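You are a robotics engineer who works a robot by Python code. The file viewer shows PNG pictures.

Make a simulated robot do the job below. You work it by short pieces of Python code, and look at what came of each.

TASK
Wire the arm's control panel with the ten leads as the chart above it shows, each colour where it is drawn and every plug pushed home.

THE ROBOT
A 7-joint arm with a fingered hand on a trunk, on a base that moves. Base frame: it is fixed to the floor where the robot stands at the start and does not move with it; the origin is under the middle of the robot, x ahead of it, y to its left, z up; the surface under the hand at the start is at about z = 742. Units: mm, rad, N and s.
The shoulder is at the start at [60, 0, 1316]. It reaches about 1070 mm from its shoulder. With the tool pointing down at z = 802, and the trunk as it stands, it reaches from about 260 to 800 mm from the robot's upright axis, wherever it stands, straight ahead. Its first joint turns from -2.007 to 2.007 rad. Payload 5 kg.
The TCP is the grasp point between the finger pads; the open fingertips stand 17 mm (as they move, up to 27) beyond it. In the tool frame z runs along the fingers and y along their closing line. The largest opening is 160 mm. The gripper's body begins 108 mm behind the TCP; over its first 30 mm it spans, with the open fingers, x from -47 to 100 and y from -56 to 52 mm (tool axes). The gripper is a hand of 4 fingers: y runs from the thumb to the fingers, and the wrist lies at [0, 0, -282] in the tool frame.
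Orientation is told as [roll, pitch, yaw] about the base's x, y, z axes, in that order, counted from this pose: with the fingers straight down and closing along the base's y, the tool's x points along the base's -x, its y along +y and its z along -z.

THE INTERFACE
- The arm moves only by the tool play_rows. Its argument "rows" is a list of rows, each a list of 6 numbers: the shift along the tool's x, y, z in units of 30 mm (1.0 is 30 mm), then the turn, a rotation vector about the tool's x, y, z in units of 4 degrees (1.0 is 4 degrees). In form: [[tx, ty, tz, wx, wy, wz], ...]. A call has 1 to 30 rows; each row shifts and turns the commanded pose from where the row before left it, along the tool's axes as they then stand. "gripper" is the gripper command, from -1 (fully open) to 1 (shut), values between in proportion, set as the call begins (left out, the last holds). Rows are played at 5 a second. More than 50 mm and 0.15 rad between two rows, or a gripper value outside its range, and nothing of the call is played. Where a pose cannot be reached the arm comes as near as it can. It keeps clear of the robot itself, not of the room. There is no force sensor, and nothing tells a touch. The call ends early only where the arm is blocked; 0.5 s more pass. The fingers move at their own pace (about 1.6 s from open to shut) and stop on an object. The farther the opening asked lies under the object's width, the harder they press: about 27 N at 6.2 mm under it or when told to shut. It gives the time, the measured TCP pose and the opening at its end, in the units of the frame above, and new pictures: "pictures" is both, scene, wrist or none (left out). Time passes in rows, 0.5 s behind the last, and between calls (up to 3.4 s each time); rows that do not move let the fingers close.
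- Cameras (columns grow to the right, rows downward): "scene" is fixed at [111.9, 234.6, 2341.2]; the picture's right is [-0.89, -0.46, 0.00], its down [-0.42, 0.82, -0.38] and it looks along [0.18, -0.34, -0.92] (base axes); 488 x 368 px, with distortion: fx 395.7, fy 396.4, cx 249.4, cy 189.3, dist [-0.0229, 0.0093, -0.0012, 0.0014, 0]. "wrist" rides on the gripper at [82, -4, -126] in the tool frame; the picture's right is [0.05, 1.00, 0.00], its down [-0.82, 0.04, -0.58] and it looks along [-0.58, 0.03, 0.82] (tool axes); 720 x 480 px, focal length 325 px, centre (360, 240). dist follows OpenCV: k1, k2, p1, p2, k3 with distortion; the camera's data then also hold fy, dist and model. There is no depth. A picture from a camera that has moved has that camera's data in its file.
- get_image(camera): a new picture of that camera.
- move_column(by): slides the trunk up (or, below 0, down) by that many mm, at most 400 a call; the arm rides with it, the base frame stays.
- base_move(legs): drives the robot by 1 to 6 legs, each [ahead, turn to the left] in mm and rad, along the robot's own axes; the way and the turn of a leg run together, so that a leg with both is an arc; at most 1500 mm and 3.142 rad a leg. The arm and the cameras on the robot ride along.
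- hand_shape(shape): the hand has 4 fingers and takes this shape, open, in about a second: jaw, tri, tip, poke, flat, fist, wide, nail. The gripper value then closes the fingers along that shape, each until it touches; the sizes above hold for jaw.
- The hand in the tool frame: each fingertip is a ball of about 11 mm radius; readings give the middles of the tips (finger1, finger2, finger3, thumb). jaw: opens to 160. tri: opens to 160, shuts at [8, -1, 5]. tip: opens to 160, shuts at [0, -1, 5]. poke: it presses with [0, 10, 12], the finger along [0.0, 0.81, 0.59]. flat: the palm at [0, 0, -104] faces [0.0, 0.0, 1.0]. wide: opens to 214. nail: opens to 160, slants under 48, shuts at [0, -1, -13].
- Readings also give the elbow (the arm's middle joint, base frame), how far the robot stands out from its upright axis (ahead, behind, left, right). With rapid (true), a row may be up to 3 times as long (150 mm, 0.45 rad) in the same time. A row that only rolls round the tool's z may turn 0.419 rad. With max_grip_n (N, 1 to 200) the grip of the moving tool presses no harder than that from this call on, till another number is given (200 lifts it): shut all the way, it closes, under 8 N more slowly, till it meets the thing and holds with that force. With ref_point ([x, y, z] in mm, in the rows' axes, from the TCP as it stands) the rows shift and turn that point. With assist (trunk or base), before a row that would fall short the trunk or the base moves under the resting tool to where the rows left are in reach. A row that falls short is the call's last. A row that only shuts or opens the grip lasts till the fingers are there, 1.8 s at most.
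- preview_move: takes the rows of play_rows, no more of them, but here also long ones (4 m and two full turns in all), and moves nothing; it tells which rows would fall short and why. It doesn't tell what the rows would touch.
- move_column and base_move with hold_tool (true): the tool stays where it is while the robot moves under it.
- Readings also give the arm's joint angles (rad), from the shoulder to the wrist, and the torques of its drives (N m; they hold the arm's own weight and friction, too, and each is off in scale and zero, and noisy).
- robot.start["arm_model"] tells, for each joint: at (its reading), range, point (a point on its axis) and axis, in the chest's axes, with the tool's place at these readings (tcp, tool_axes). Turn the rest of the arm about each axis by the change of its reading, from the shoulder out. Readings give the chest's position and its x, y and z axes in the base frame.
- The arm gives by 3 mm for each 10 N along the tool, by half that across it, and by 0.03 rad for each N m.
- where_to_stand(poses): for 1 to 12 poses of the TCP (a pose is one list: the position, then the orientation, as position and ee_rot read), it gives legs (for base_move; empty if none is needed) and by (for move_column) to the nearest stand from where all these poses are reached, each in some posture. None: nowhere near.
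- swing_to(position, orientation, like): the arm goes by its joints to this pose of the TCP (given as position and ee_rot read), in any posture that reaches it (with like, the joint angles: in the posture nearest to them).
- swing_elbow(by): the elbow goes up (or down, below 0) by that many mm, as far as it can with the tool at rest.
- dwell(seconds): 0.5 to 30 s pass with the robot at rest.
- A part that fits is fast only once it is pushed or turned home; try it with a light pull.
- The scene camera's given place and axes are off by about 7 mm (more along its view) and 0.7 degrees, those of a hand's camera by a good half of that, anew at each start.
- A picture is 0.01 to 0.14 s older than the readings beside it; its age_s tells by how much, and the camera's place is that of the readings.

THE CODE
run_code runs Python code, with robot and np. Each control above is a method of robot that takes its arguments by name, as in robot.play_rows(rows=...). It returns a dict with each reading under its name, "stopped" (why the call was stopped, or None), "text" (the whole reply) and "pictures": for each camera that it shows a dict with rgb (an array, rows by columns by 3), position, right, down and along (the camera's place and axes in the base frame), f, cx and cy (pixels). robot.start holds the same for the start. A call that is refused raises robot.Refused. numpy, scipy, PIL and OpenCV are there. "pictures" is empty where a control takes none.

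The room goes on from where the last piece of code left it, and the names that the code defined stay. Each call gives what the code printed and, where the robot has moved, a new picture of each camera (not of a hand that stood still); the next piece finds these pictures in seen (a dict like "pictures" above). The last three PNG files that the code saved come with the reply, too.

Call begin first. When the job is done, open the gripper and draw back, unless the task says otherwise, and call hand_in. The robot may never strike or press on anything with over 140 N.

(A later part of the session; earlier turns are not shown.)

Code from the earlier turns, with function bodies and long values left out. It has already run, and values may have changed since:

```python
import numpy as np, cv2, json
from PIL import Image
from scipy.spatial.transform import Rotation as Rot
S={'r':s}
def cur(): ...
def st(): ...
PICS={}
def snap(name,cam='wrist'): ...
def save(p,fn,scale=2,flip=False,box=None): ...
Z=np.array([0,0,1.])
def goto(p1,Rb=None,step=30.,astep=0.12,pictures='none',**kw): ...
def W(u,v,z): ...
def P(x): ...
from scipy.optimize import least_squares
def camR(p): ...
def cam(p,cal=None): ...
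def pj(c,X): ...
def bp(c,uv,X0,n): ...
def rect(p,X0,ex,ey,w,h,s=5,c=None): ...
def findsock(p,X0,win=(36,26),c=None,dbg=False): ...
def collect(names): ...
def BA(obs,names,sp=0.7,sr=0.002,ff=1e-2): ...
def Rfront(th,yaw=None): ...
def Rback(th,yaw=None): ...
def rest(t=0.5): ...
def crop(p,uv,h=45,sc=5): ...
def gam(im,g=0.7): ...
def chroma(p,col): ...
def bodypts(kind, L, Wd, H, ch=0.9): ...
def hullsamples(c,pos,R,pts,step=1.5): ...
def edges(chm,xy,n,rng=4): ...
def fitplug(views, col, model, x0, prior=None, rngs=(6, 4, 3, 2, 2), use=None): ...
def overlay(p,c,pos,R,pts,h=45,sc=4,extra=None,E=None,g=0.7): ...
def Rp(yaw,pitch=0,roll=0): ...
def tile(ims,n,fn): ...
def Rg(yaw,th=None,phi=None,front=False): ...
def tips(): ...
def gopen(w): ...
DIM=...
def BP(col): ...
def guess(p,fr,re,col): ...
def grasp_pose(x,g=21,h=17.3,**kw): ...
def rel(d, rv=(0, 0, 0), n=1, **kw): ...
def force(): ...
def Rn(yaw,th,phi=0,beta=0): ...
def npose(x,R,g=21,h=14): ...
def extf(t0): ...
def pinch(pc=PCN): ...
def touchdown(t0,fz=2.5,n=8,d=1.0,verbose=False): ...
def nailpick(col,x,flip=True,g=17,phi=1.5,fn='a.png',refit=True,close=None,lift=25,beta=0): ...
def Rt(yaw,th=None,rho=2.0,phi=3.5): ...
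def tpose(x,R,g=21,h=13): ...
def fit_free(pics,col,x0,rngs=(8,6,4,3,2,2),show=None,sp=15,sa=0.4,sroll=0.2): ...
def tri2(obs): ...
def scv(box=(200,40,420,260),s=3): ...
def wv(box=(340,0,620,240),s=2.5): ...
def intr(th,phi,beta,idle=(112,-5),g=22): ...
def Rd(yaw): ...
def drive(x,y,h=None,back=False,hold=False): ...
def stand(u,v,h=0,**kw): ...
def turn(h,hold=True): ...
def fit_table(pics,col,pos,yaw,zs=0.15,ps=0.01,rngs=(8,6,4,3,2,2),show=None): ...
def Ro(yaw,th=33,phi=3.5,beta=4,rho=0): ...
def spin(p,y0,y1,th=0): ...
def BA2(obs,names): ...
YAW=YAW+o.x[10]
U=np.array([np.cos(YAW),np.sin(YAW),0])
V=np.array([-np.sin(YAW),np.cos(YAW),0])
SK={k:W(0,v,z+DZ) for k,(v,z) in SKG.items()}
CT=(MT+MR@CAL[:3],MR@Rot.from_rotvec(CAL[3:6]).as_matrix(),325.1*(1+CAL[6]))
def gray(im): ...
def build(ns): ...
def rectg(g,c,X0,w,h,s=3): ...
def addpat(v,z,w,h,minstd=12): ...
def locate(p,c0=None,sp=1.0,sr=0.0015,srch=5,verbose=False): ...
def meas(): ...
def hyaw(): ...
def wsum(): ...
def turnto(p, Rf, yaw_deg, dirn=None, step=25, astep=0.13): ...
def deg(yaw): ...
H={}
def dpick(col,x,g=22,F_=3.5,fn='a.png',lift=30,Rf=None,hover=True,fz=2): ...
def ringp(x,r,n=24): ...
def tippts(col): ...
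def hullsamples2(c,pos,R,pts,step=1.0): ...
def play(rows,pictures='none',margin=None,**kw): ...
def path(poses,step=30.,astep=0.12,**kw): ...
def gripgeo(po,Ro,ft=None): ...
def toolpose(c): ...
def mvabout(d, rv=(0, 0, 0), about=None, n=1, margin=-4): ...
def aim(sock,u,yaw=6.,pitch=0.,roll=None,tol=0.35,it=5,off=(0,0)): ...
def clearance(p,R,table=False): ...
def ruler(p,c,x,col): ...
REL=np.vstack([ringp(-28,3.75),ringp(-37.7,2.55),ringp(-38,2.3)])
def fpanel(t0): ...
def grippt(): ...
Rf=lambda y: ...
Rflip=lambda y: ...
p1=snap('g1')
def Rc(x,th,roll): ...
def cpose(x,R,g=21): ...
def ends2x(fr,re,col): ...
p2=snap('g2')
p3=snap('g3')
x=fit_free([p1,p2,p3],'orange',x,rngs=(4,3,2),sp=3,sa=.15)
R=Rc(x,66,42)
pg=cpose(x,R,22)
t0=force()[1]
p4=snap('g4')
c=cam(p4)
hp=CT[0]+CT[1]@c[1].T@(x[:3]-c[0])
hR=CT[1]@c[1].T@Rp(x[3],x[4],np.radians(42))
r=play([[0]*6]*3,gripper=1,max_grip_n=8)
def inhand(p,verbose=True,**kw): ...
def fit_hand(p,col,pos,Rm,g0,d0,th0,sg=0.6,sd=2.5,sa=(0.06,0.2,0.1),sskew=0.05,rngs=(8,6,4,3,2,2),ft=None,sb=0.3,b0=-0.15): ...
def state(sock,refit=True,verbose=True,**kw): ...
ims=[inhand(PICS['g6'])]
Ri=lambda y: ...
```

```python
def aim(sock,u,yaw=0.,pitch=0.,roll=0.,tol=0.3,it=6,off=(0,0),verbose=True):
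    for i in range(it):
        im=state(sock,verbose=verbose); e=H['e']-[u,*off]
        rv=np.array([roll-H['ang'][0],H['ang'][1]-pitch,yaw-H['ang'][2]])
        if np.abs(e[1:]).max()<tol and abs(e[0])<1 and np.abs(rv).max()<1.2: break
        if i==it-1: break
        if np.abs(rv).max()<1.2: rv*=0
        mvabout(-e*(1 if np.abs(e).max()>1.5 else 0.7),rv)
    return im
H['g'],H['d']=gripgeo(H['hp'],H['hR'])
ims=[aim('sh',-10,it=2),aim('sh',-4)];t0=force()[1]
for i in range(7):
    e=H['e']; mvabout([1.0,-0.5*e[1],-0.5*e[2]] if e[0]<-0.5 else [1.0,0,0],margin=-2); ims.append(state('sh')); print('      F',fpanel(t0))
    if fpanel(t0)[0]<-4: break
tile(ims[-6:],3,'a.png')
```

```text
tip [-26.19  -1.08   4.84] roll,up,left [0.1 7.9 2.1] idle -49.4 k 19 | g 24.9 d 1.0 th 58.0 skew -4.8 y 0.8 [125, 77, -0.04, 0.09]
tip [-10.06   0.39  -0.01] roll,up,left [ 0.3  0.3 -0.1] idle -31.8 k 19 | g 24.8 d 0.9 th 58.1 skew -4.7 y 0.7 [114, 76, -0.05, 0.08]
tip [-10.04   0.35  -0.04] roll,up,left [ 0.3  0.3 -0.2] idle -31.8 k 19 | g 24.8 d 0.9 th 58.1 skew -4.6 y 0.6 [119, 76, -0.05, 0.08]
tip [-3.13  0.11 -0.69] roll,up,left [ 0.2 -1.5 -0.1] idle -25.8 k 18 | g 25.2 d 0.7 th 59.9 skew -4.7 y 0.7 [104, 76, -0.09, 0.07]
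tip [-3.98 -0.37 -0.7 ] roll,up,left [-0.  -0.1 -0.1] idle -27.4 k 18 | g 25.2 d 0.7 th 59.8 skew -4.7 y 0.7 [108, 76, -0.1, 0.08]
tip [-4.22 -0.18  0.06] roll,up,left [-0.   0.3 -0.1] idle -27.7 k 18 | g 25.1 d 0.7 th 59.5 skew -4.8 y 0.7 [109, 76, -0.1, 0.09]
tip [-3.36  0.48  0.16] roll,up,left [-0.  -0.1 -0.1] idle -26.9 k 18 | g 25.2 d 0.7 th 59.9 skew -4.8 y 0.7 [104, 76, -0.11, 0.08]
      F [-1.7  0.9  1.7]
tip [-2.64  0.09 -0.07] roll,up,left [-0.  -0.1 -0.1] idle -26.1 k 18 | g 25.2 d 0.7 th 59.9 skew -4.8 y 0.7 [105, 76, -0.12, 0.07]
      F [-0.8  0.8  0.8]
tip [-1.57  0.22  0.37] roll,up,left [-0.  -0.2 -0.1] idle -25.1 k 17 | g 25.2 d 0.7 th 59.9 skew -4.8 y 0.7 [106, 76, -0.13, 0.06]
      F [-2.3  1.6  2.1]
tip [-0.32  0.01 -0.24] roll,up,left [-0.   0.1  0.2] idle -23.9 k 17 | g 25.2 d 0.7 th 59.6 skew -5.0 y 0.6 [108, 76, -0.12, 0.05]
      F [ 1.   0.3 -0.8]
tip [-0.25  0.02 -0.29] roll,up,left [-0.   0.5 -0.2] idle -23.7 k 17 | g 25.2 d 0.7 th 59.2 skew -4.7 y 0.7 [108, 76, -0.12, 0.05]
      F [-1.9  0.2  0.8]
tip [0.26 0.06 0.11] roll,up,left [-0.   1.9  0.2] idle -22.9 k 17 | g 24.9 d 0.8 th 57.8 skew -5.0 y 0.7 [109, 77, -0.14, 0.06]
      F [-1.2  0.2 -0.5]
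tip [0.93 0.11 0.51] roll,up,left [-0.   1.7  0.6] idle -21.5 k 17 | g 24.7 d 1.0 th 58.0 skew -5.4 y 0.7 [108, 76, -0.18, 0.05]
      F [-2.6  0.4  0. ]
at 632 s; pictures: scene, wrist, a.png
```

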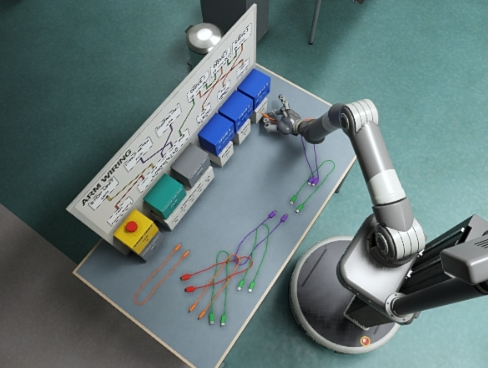

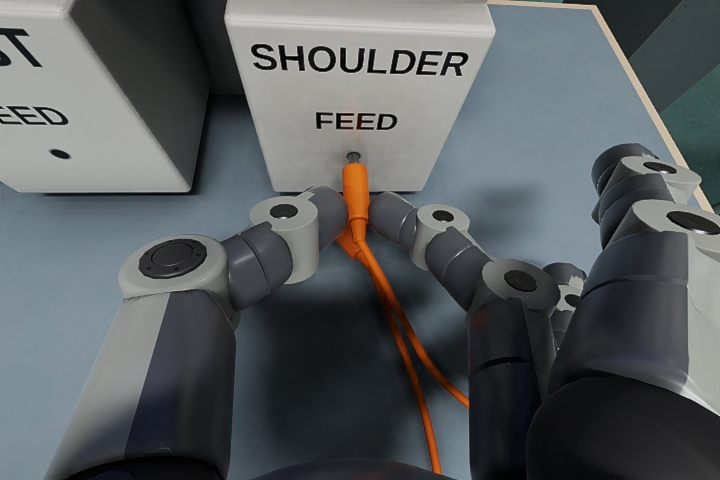

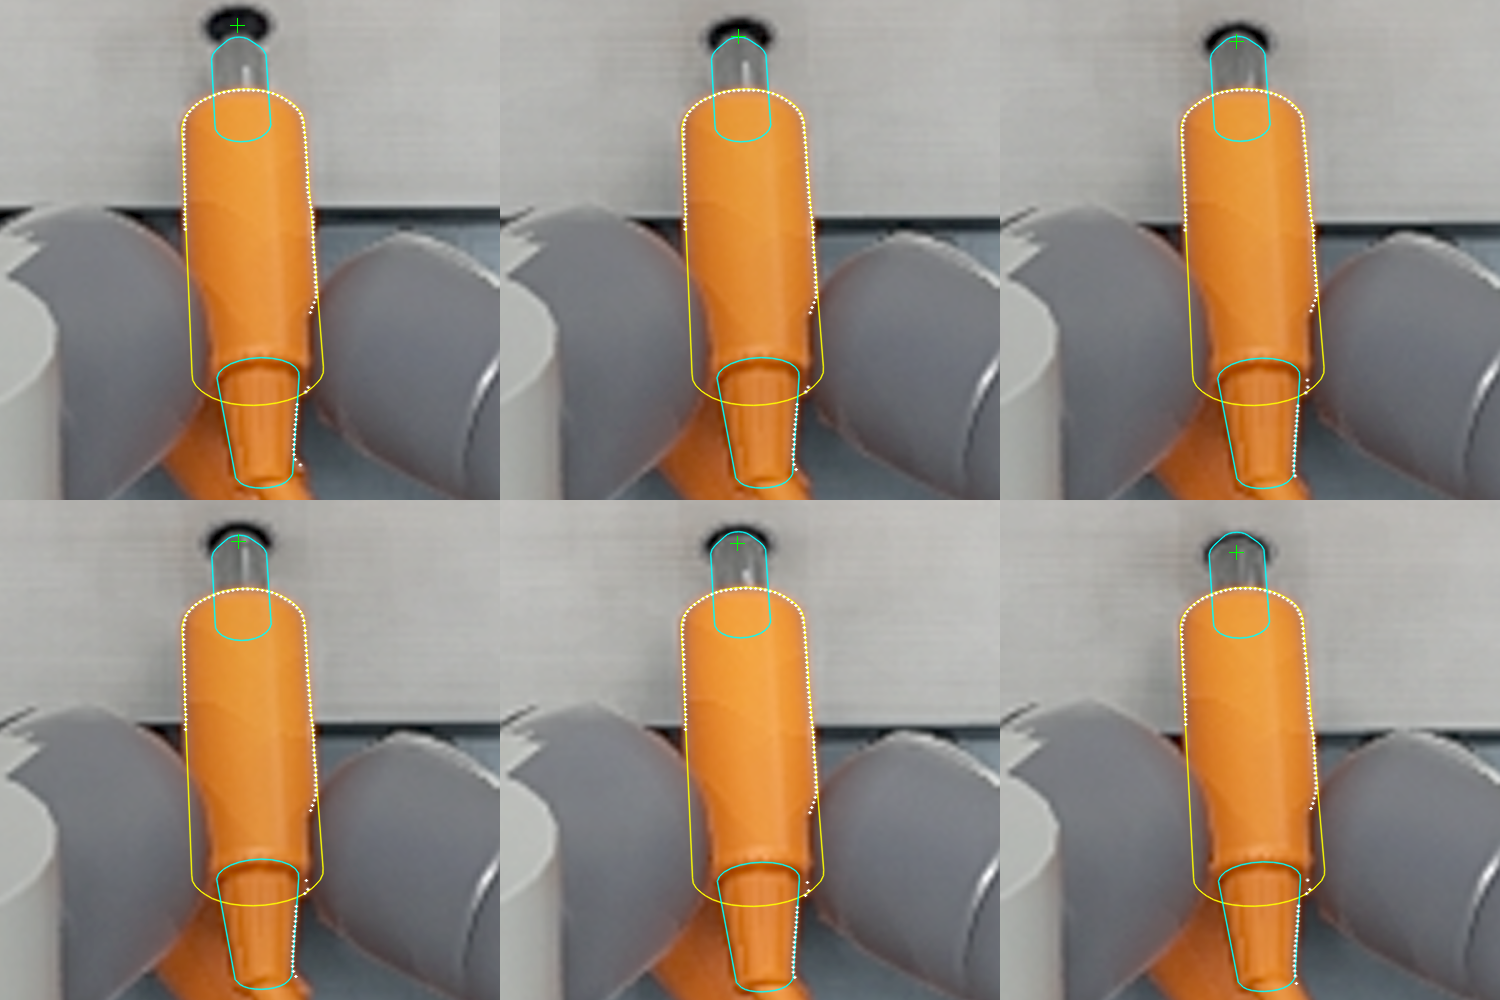

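```python
import inspect, time
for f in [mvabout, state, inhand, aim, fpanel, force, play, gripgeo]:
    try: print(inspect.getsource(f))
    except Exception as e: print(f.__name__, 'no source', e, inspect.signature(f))
print(H)
```

```text
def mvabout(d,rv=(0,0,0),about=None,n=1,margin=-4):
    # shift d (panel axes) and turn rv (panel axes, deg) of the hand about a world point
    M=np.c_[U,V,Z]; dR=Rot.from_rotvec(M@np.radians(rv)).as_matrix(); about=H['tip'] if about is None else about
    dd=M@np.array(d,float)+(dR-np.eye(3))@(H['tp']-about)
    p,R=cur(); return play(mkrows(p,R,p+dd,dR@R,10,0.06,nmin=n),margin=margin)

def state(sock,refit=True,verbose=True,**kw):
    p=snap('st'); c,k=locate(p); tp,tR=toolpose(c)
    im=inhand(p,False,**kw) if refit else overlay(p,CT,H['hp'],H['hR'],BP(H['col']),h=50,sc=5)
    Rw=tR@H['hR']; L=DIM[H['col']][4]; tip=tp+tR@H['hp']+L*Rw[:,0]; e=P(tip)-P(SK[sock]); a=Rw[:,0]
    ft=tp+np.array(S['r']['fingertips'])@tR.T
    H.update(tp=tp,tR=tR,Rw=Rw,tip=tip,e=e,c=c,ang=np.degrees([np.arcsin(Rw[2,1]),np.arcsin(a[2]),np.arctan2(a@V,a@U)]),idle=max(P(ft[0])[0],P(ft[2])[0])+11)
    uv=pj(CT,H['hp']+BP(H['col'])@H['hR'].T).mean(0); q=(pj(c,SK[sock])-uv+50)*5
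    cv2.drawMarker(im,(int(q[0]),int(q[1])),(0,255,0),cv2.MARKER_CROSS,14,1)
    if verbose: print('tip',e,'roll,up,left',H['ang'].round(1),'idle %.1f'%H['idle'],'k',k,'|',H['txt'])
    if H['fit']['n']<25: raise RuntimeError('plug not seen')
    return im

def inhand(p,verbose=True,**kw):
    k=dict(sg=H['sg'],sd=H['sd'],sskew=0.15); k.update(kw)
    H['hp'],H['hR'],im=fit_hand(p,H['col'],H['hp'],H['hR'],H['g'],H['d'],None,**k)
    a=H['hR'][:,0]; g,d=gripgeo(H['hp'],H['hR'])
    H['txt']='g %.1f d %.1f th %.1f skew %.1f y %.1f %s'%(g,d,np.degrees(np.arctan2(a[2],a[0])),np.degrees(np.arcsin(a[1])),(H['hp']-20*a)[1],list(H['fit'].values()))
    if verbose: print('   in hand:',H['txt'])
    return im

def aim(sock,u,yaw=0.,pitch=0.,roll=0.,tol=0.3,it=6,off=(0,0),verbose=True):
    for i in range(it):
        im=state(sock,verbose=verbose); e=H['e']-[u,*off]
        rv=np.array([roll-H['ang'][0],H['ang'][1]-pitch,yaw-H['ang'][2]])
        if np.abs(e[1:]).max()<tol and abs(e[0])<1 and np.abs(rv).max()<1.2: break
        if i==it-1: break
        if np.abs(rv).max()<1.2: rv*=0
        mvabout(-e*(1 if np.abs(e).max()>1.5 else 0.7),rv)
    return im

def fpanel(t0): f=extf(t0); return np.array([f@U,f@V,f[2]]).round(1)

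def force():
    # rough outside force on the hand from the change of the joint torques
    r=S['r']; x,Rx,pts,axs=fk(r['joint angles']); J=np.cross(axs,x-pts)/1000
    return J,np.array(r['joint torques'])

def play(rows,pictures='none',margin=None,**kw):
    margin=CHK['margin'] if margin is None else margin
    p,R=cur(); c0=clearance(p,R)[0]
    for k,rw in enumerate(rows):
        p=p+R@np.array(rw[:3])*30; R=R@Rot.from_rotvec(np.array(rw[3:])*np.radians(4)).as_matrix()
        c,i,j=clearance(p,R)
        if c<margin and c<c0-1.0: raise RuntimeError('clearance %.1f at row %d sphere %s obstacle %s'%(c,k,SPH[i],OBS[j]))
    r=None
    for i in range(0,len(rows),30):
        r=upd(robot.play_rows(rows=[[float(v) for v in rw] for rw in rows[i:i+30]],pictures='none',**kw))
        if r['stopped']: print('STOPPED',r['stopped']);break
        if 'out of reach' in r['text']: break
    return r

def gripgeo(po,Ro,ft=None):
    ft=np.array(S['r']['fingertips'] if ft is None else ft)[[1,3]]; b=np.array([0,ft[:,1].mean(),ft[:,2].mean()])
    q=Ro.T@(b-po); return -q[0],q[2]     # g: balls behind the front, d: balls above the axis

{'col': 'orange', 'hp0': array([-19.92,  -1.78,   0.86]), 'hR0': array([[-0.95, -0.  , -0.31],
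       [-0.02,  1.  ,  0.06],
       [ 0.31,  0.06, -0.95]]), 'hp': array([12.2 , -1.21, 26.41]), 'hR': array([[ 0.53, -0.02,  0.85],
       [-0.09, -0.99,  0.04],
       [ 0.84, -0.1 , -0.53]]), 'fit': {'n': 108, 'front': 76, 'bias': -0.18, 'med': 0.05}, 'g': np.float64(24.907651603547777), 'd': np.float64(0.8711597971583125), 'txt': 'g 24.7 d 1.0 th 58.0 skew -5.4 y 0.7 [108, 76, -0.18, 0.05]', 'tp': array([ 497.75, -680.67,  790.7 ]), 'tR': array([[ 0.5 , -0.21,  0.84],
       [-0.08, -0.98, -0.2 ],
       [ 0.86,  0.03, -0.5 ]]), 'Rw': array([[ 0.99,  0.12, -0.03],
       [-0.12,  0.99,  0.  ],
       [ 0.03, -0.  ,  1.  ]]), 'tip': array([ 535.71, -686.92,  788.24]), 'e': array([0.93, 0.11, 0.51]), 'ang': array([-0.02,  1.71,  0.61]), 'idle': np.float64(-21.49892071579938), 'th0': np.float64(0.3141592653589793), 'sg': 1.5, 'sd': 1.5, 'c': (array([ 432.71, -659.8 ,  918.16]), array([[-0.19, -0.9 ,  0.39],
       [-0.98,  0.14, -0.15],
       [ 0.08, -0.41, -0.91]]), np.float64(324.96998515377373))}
at 632 s; pictures: none, as the robot has not moved
```

```python
ims=[]
print(fpanel(t0))
for i in range(4):
    mvabout([1.2,0,0],margin=-2); ims.append(state('sh')); f=fpanel(t0); print('F',f)
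    if abs(f[0])>12: break
save(tile(ims,4) if 'tile' in globals() else ims[-1],'a')
```

```text
[-2.6  0.4  0. ]
tip [ 2.31 -0.03 -0.96] roll,up,left [-0.  -0.6  0. ] idle -16.2 k 17 | g 24.8 d 0.9 th 60.3 skew -4.9 y 0.7 [103, 75, -0.11, 0.06]
F [-4.1  0.4  0.2]
tip [ 2.3   0.   -0.55] roll,up,left [-0.   0.4  0.8] idle -14.9 k 17 | g 24.6 d 1.1 th 59.2 skew -5.6 y 0.8 [103, 75, -0.13, 0.05]
F [-5.1  0.2  0.3]
tip [ 3.36 -0.06 -1.14] roll,up,left [-0. -0.  1.] idle -13.9 k 18 | g 24.6 d 1.1 th 59.6 skew -5.9 y 0.8 [102, 75, -0.11, 0.04]
F [-3.8  0.4 -1.2]
tip [ 4.04 -0.05 -1.23] roll,up,left [ 0.  -1.6  1.2] idle -13.0 k 17 | g 24.7 d 1.0 th 61.2 skew -6.1 y 0.8 [100, 74, -0.12, 0.05]
F [-8.1  1.3  0.6]
Traceback (most recent call last):
  File "code86", line 6, in <module>
    save(tile(ims,4) if 'tile' in globals() else ims[-1],'a')
         ~~~~^^^^^^^
TypeError: tile() missing 1 required positional argument: 'fn'
at 634 s; pictures: scene, wrist
```

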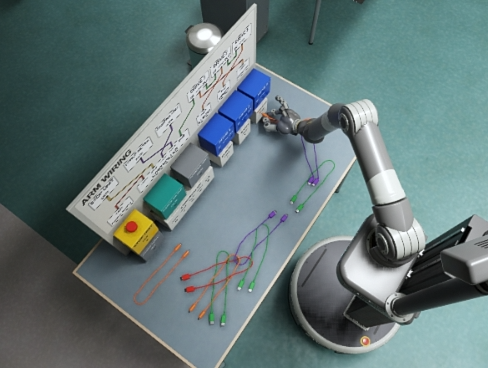

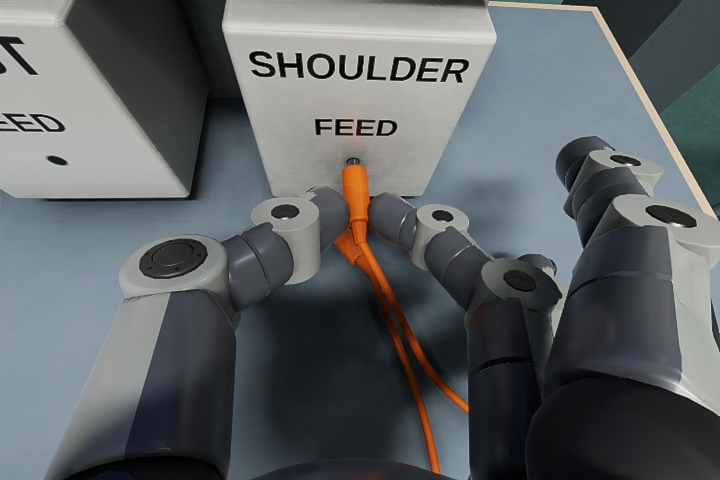

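```python
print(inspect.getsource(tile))
play([[0]*6]*2,gripper=1,max_grip_n=12,margin=-2); ims=[state('sh')]; print(fpanel(t0))
for i in range(3):
    mvabout([1.2,0,0.1],margin=-2); ims.append(state('sh')); f=fpanel(t0); print('F',f)
    if abs(f[0])>14: break
tile(ims,4,'a')
```

```text
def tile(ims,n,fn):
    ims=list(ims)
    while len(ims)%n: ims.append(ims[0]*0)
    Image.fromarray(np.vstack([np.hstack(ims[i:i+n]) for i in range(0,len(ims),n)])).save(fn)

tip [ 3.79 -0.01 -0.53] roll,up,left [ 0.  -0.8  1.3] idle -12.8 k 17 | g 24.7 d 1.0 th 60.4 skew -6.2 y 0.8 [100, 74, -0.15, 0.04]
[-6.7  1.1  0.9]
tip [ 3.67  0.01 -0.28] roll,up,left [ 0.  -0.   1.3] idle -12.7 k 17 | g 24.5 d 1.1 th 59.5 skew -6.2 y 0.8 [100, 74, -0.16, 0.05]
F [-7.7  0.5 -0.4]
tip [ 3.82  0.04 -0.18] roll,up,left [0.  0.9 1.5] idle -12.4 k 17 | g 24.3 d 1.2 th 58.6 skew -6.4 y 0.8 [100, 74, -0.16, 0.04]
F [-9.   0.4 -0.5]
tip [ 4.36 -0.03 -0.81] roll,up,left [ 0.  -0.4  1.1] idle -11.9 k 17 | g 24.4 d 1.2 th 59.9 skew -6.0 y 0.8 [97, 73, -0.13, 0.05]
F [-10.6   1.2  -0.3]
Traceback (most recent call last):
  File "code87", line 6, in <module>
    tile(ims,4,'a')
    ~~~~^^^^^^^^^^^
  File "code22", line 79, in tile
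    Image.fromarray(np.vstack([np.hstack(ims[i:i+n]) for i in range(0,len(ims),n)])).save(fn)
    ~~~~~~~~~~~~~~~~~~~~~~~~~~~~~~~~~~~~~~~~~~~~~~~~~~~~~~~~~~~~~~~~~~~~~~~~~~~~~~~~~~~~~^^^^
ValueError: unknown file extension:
at 636 s; pictures: scene, wrist
```

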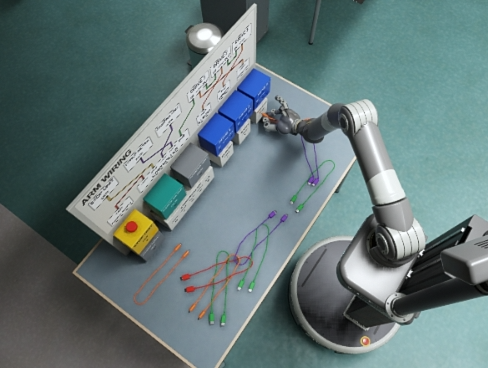

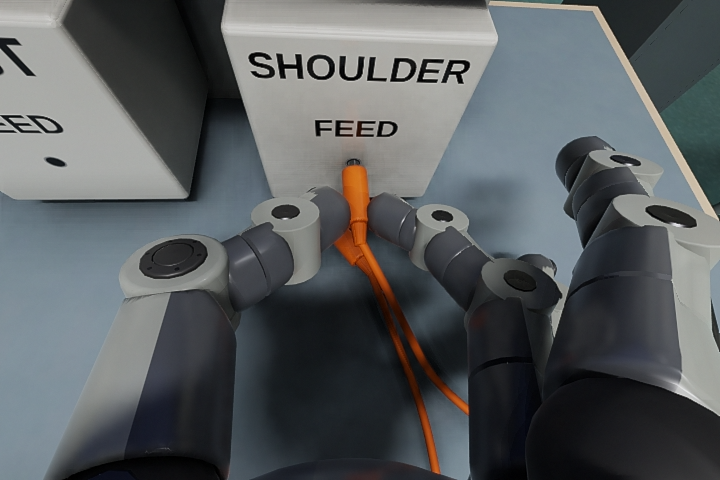

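```python
tile(ims,4,'a.png')
p=PICS['st']; 
im=cv2.resize(p['rgb'][140:200,322:382],None,fx=12,fy=12,interpolation=cv2.INTER_CUBIC); Image.fromarray(im).save('b.png')
print(S['r']['text'])
```

```text
clock: 636.0
position: [502.4, -681.7, 791.1]
ee_rot: [0.071, 1.039, 2.986]
opening: 9.1
shape: tip
fingertips: [[29.8, 95.4, 3.8], [0.0, 16.9, 6.4], [-30.3, 95.5, 4.7], [0.3, -13.2, 2.3]]
joint angles: [0.62, 1.161, 0.042, 1.607, 2.262, 0.822, -1.597]
joint torques: [-1.4, -32.58, 5.24, -11.96, 0.53, 2.69, 0.06]
elbow: [125.5, -511.5, 1283.8]
joints allow a turn about the tool's z of: [5.76, -2.443]
trunk travel left (down, up): [-775.0, 215.0]
robot x, y, heading: [-200.4, -247.6, -0.142]
stands out: [789.0, 302.0, 345.0, 437.0]
chest position: [-203.9, -246.8, 1167.2]
chest axes: [[0.9896, -0.1436, 0.0006], [0.1436, 0.9896, 0.0], [-0.0006, 0.0001, 1.0]]
at 636 s; pictures: a.png, b.png
```

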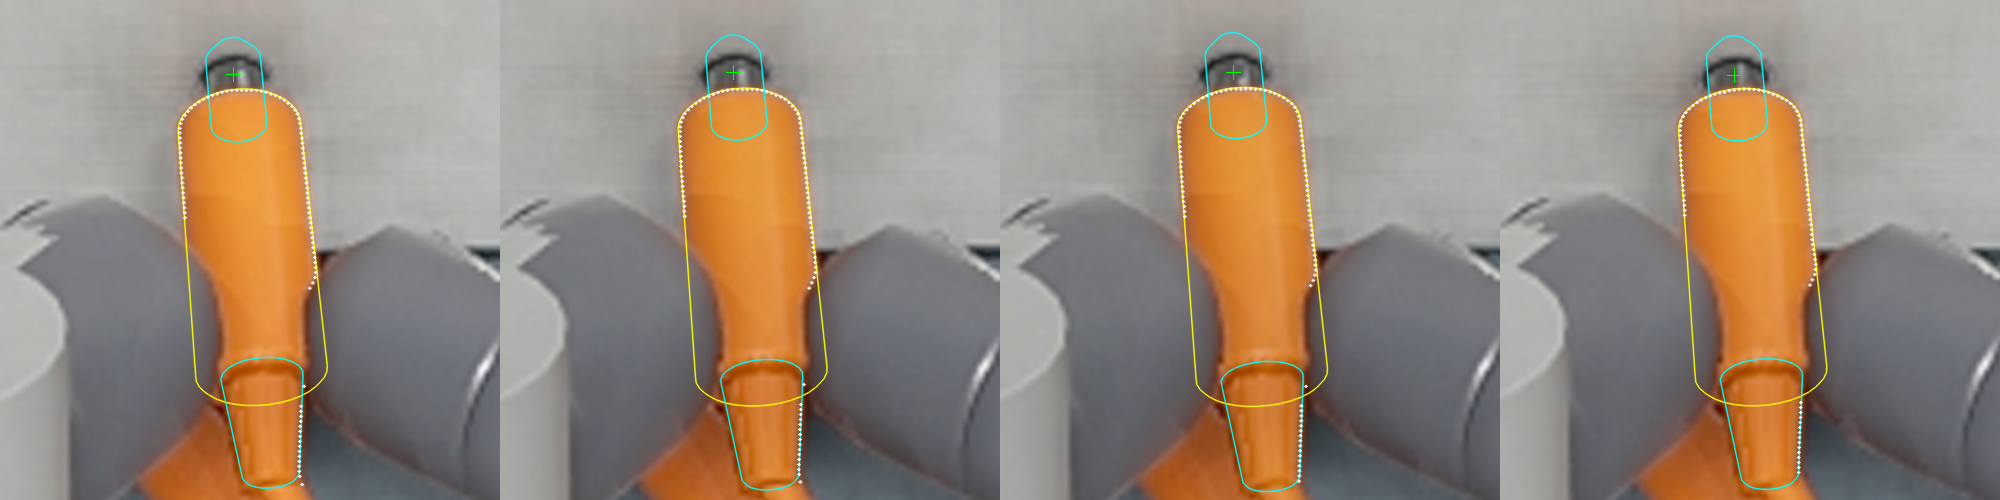

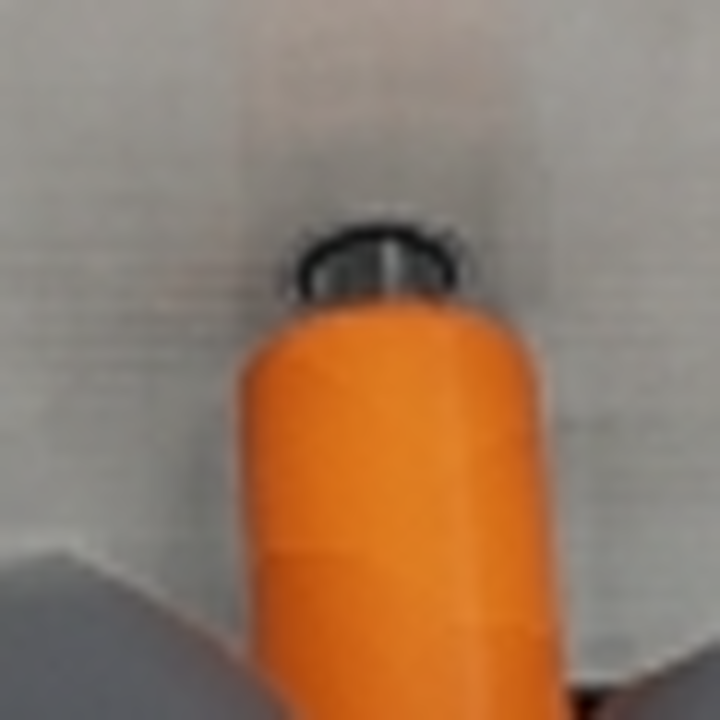

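```python
play([[0]*6]*2,gripper=1,max_grip_n=18,margin=-2); ims=[state('sh')]; print(fpanel(t0))
for i in range(5):
    mvabout([1.3,0,0.0],margin=-2); ims.append(state('sh')); f=fpanel(t0); print('F',f, P(cur()[0]))
    if abs(f[0])>20 or H['e'][0]>8.8 or H['g']<22: break
tile(ims,3,'a.png')
```

```text
tip [ 4.42  0.08 -0.24] roll,up,left [0.  0.6 2. ] idle -11.5 k 17 | g 24.1 d 1.3 th 58.8 skew -6.8 y 0.9 [99, 73, -0.15, 0.04]
[-11.5   1.4   1.1]
tip [4.23 0.11 0.15] roll,up,left [0.  0.6 2. ] idle -11.1 k 17 | g 24.2 d 1.3 th 58.8 skew -6.9 y 1.0 [98, 73, -0.19, 0.05]
F [-11.1   0.5  -0.4] [ -31.24 -409.28  789.7 ]
tip [ 4.5   0.08 -0.11] roll,up,left [0.  0.7 1.9] idle -10.8 k 17 | g 24.2 d 1.3 th 58.6 skew -6.7 y 1.0 [98, 73, -0.18, 0.04]
F [-15.8   1.6   1.7] [ -30.97 -409.04  789.9 ]
tip [ 4.65  0.04 -0.31] roll,up,left [0.  0.4 1.6] idle -10.7 k 17 | g 24.2 d 1.3 th 58.9 skew -6.5 y 1.1 [97, 73, -0.16, 0.04]
F [-16.8   2.    1.4] [ -30.74 -409.22  789.9 ]
tip [4.7 0.1 0.1] roll,up,left [0.  1.7 2. ] idle -10.4 k 17 | g 23.7 d 1.4 th 57.5 skew -6.9 y 1.1 [96, 72, -0.16, 0.04]
F [-16.8   1.4   0.3] [ -30.87 -408.22  790.1 ]
tip [4.96 0.11 0.05] roll,up,left [0.  2.  2.4] idle -10.0 k 17 | g 23.5 d 1.5 th 57.1 skew -7.2 y 1.3 [97, 72, -0.17, 0.05]
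F [-20.6   2.2   1.7] [ -30.56 -408.28  789.9 ]
at 638 s; pictures: scene, wrist, a.png
```

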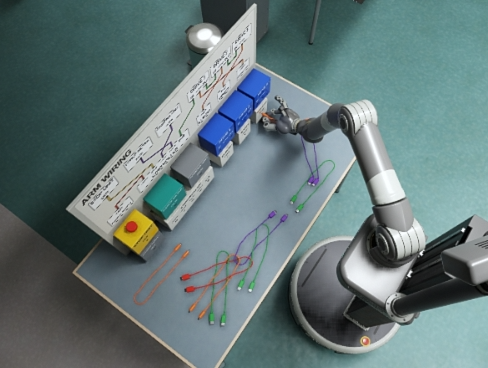

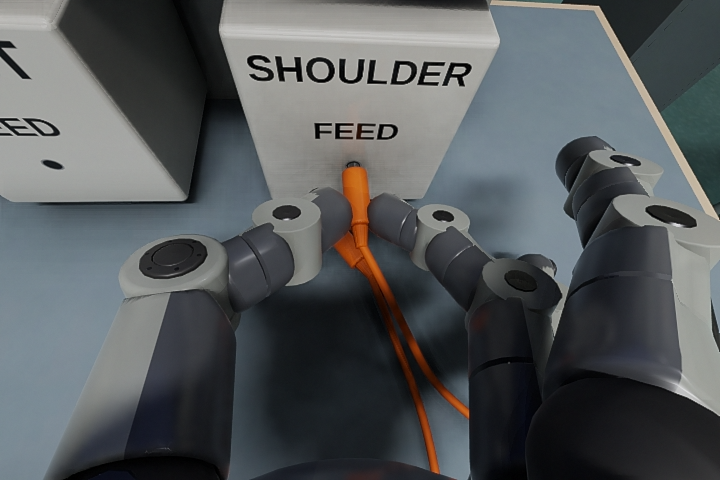

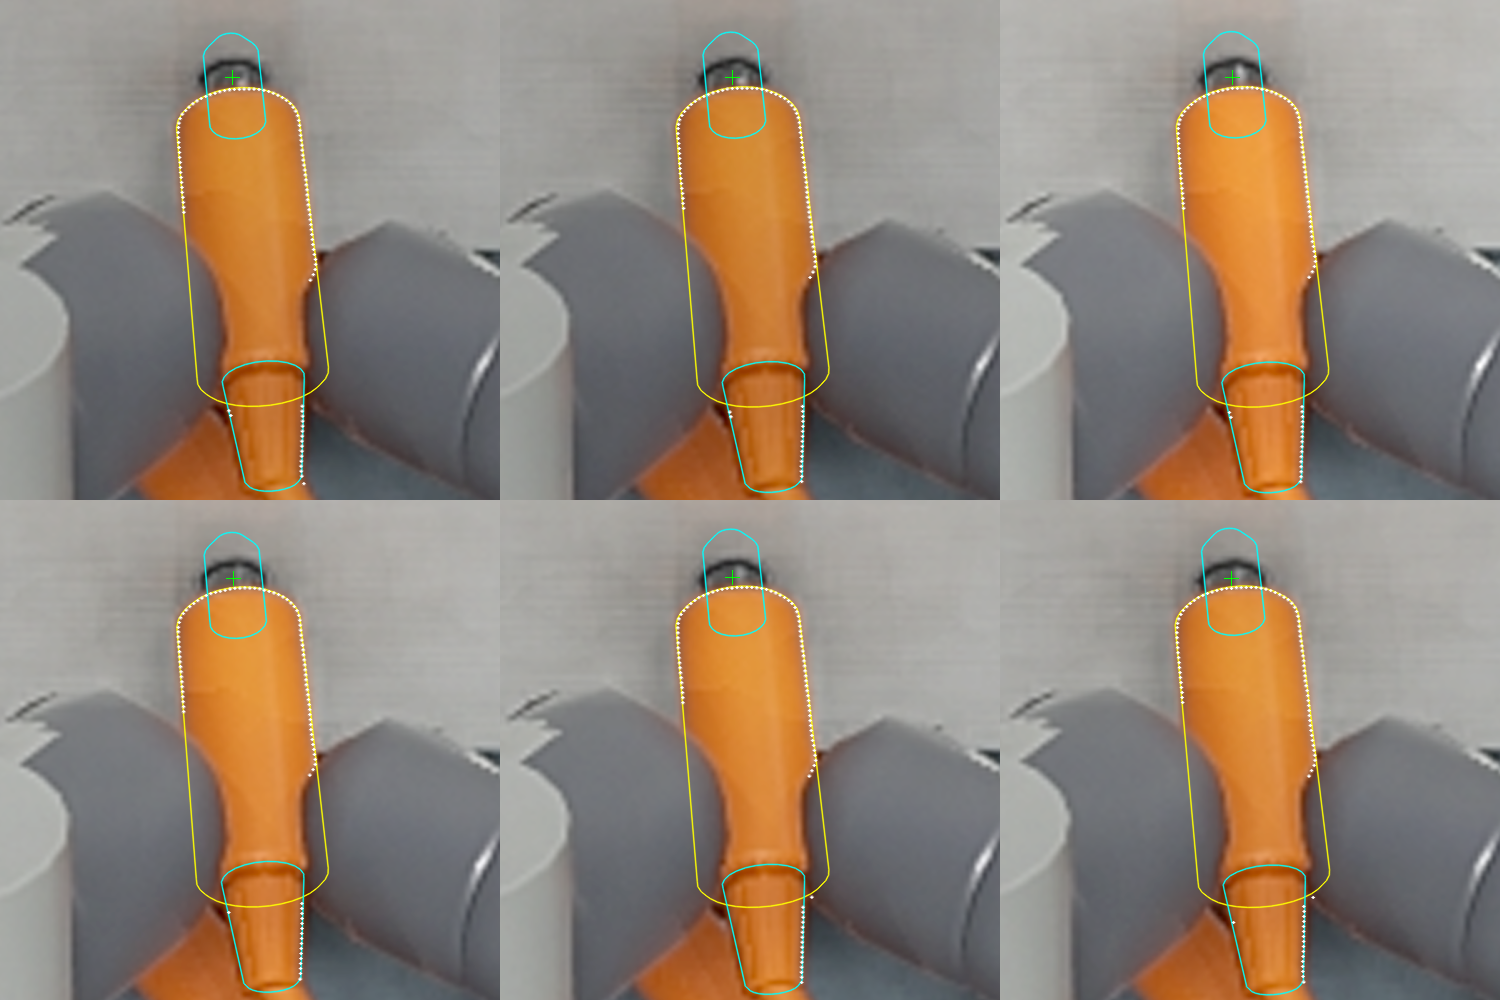

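```python
ims=[]
for d in [(0,0.8,0.5),(0,0.6,0.4),(0,0,0)]:
    mvabout(d,margin=-2); ims.append(state('sh')); f=fpanel(t0); print('F',f, P(cur()[0]))
tile(ims,3,'a.png')
```

```text
tip [8.75 0.2  0.41] roll,up,left [0.  0.5 1.4] idle -6.2 k 17 | g 23.5 d 1.6 th 58.8 skew -6.3 y 1.4 [99, 71, -0.14, 0.04]
F [-13.5   1.    1.4] [ -28.   -409.36  790.6 ]
tip [ 8.85  0.15 -0.02] roll,up,left [ 0.  -0.8  1.2] idle -6.4 k 17 | g 23.7 d 1.6 th 60.1 skew -6.2 y 1.4 [101, 71, -0.14, 0.06]
F [-13.5   1.    1.4] [ -27.89 -409.44  790.7 ]
tip [ 8.91  0.13 -0.23] roll,up,left [ 0.  -1.2  1.1] idle -6.4 k 17 | g 23.8 d 1.5 th 60.6 skew -6.2 y 1.4 [100, 71, -0.13, 0.06]
F [-12.7   0.7   0.5] [ -27.89 -409.44  790.7 ]
at 640 s; pictures: scene, wrist, a.png
```

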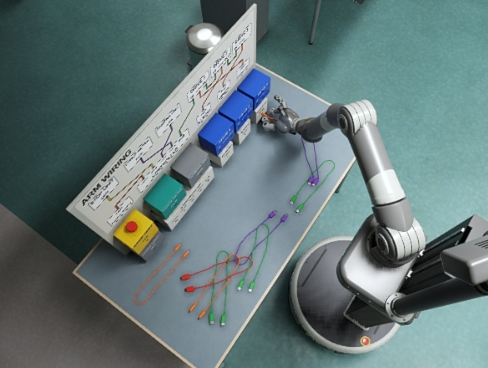

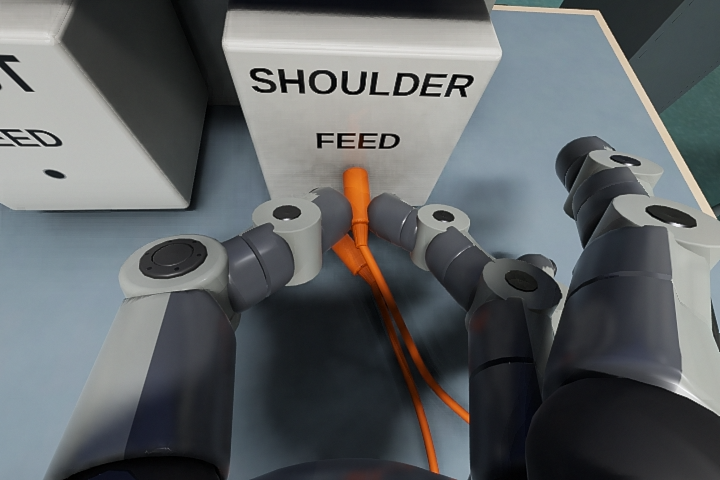

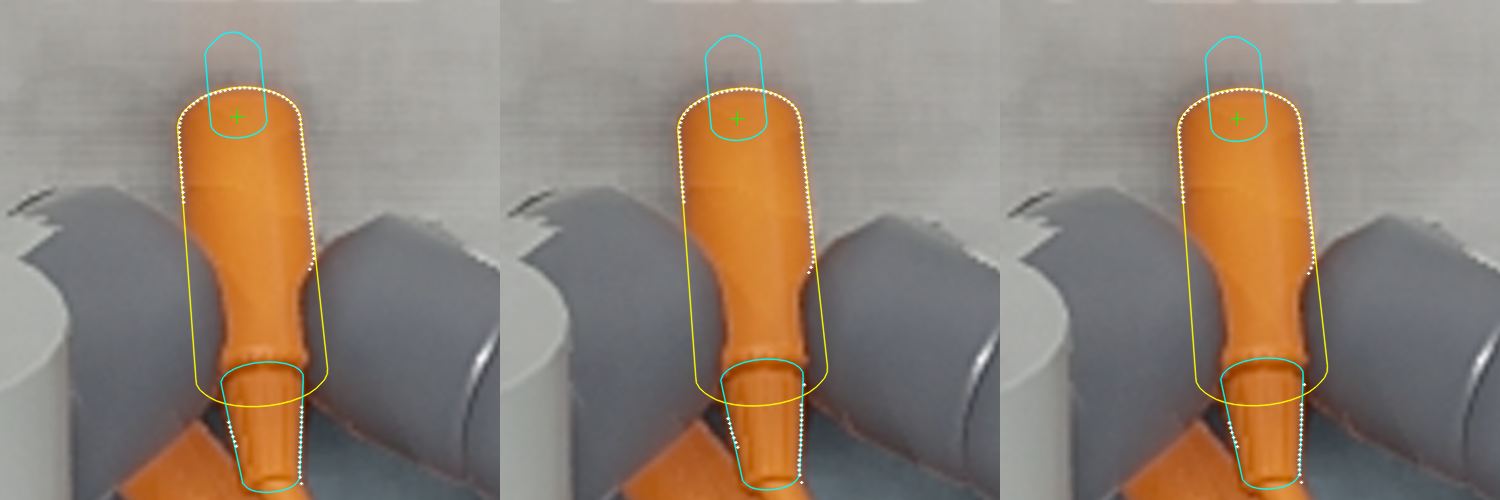

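```python
ims=[]
for d in [(1.2,0,0),(1.2,0,0),(0,0,0),(-3,0,0),(-3,0,0),(-2,0,0),(-1,0,0),(-1,0,0)]:
    mvabout(d,margin=-3); ims.append(state('sh')); f=fpanel(t0); print(d,'F',f, P(cur()[0]))
    if f[0]>3.5: break
tile(ims,4,'a.png')
```

```text
tip [8.79 0.15 0.03] roll,up,left [ 0.  -0.8  1.2] idle -6.4 k 17 | g 23.7 d 1.5 th 60.1 skew -6.2 y 1.4 [99, 71, -0.14, 0.05]
(1.2, 0, 0) F [-13.9   0.5  -0.2] [ -27.79 -409.43  790.8 ]
tip [ 9.    0.08 -0.48] roll,up,left [ 0.  -1.8  1. ] idle -6.3 k 17 | g 23.7 d 1.6 th 61.1 skew -6.1 y 1.4 [100, 71, -0.11, 0.06]
(1.2, 0, 0) F [-17.9   2.2   1.8] [ -27.59 -409.4   790.9 ]
tip [ 8.93  0.12 -0.27] roll,up,left [ 0.  -1.5  1.2] idle -6.2 k 17 | g 23.5 d 1.6 th 60.8 skew -6.3 y 1.4 [99, 70, -0.12, 0.06]
(0, 0, 0) F [-16.5   1.2   0.7] [ -27.59 -409.4   790.9 ]
tip [8.82 0.12 0.04] roll,up,left [ 0.  -1.5  0.9] idle -6.4 k 17 | g 23.6 d 1.6 th 60.8 skew -6.0 y 1.4 [98, 70, -0.15, 0.05]
(-3, 0, 0) F [-13.4   0.8   2.4] [ -27.82 -409.23  791.1 ]
tip [8.45 0.19 0.93] roll,up,left [ 0.  -0.5  0.6] idle -6.8 k 17 | g 23.6 d 1.6 th 59.9 skew -5.6 y 1.4 [102, 72, -0.19, 0.04]
(-3, 0, 0) F [-6.4  0.4 -0.5] [ -27.11 -407.73  793.2 ]
tip [8.54 0.19 0.78] roll,up,left [ 0.  -1.1  0.5] idle -6.9 k 17 | g 23.9 d 1.5 th 60.6 skew -5.5 y 1.3 [102, 73, -0.19, 0.04]
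(-2, 0, 0) F [-3.   0.  -0.2] [ -27.32 -407.65  793.2 ]
tip [8.51 0.17 1.07] roll,up,left [0.  0.1 0.1] idle -6.3 k 17 | g 23.6 d 1.6 th 59.6 skew -5.1 y 1.2 [100, 73, -0.2, 0.04]
(-1, 0, 0) F [-0.1 -0.9 -1.1] [ -27.64 -407.49  793.3 ]
tip [8.62 0.08 0.51] roll,up,left [-0.  -1.3 -0.2] idle -6.5 k 17 | g 24.2 d 1.4 th 61.0 skew -4.7 y 1.2 [104, 73, -0.18, 0.05]
(-1, 0, 0) F [-1.9 -0.2  1.3] [ -28.86 -407.45  793.2 ]
at 643 s; pictures: scene, wrist, a.png
```

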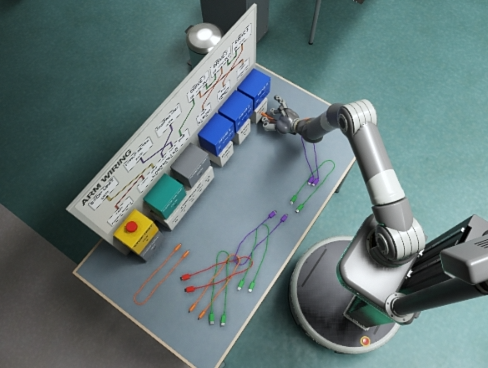

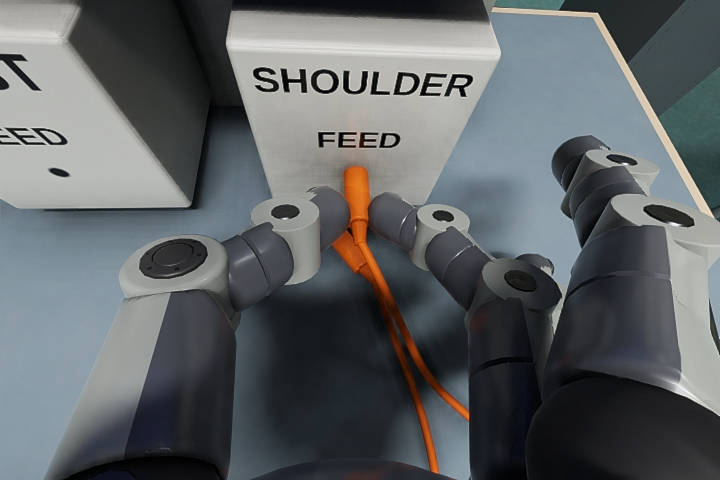

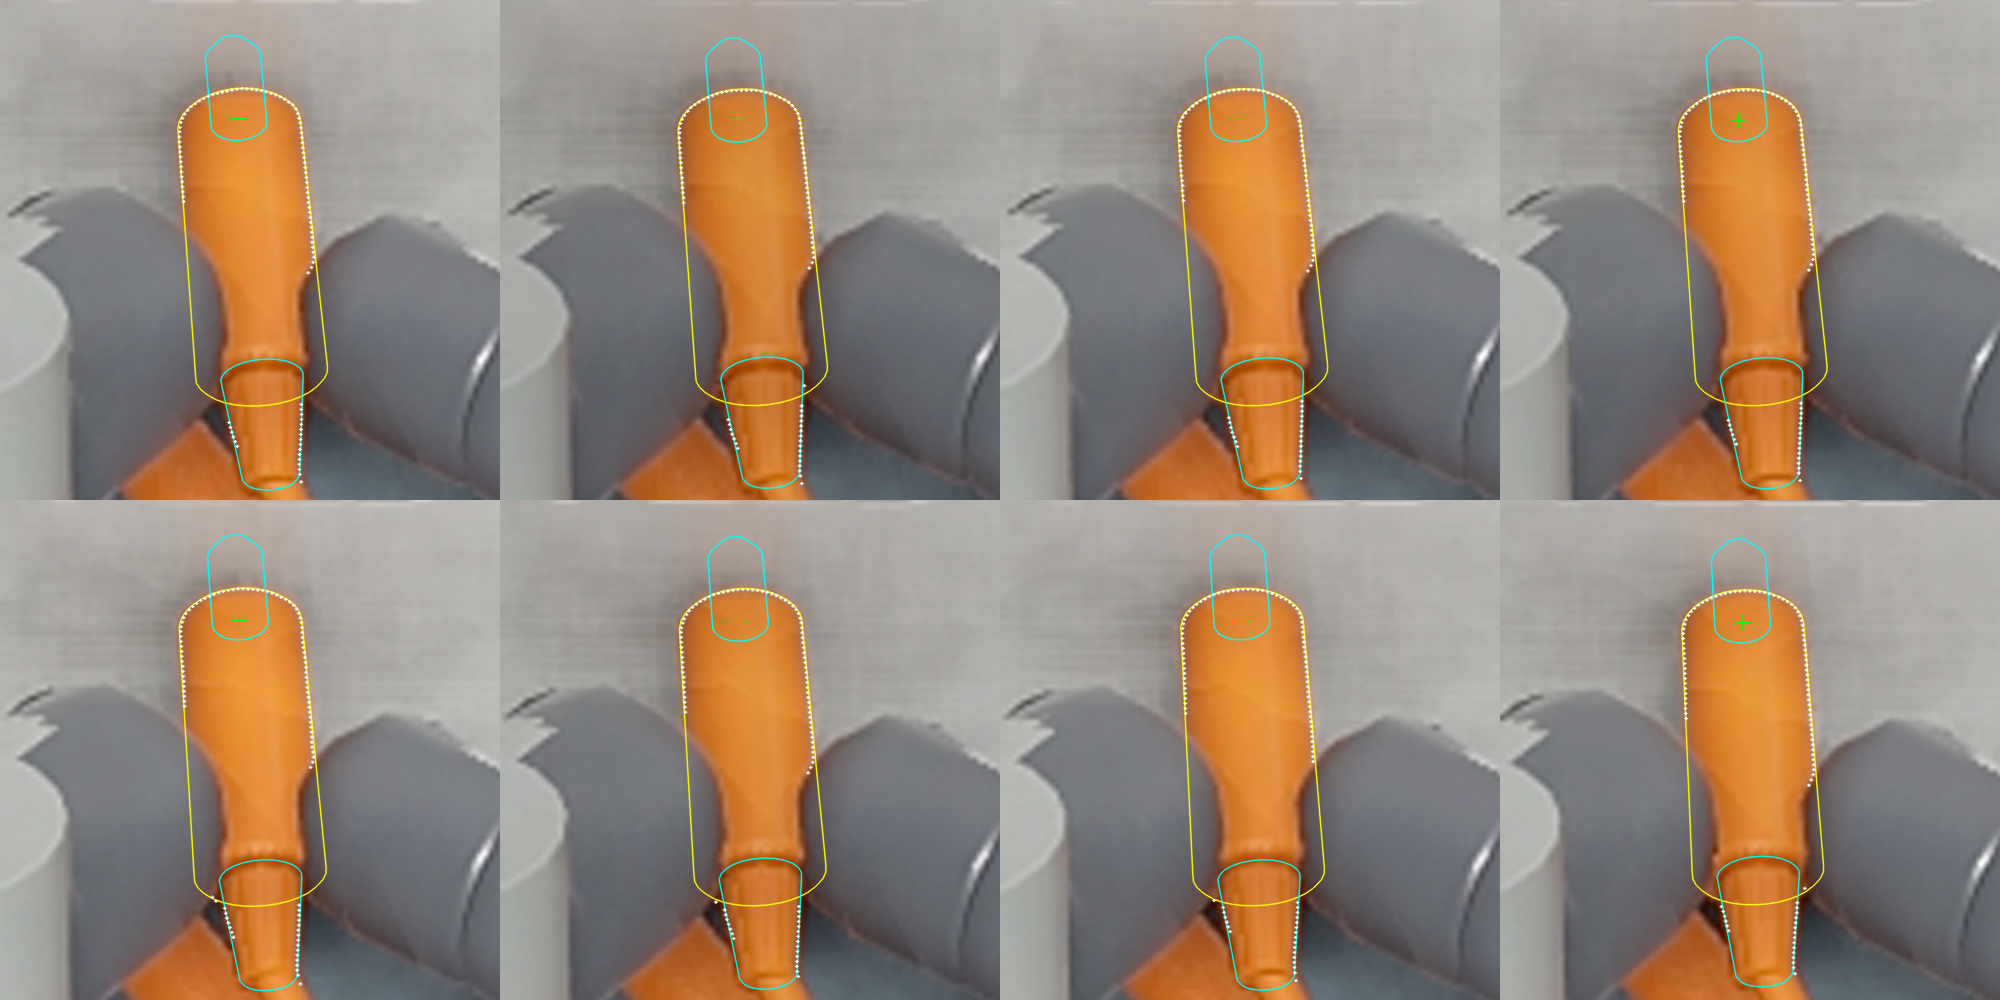

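```python
ims=[]
for d in [(-1,0,0),(-1,0,0),(-1,0,0),(-1,0,0)]:
    mvabout(d,margin=-3); ims.append(state('sh')); f=fpanel(t0); print(d,'F',f, P(cur()[0]))
    if f[0]>5 or H['e'][0]<7.5: break
tile(ims,4,'a.png')
```

```text
tip [8.31 0.08 1.02] roll,up,left [-0.1 -0.7 -1.1] idle -8.8 k 17 | g 24.3 d 1.4 th 60.5 skew -3.8 y 1.1 [107, 76, -0.21, 0.05]
(-1, 0, 0) F [0.6 0.1 1.7] [ -29.31 -407.11  793.4 ]
tip [8.23 0.1  1.01] roll,up,left [-0.1 -1.3 -1.1] idle -8.7 k 17 | g 24.6 d 1.3 th 61.1 skew -3.8 y 1.2 [99, 75, -0.24, 0.05]
(-1, 0, 0) F [ 1.6 -0.9  1.1] [ -29.22 -407.    793.4 ]
tip [8.35 0.09 0.86] roll,up,left [-0.  -1.4 -1.1] idle -8.5 k 17 | g 24.5 d 1.3 th 61.2 skew -3.8 y 1.3 [99, 75, -0.24, 0.04]
(-1, 0, 0) F [ 5.3 -1.5 -0.2] [ -29.5  -406.43  793.3 ]
at 645 s; pictures: scene, wrist, a.png
```

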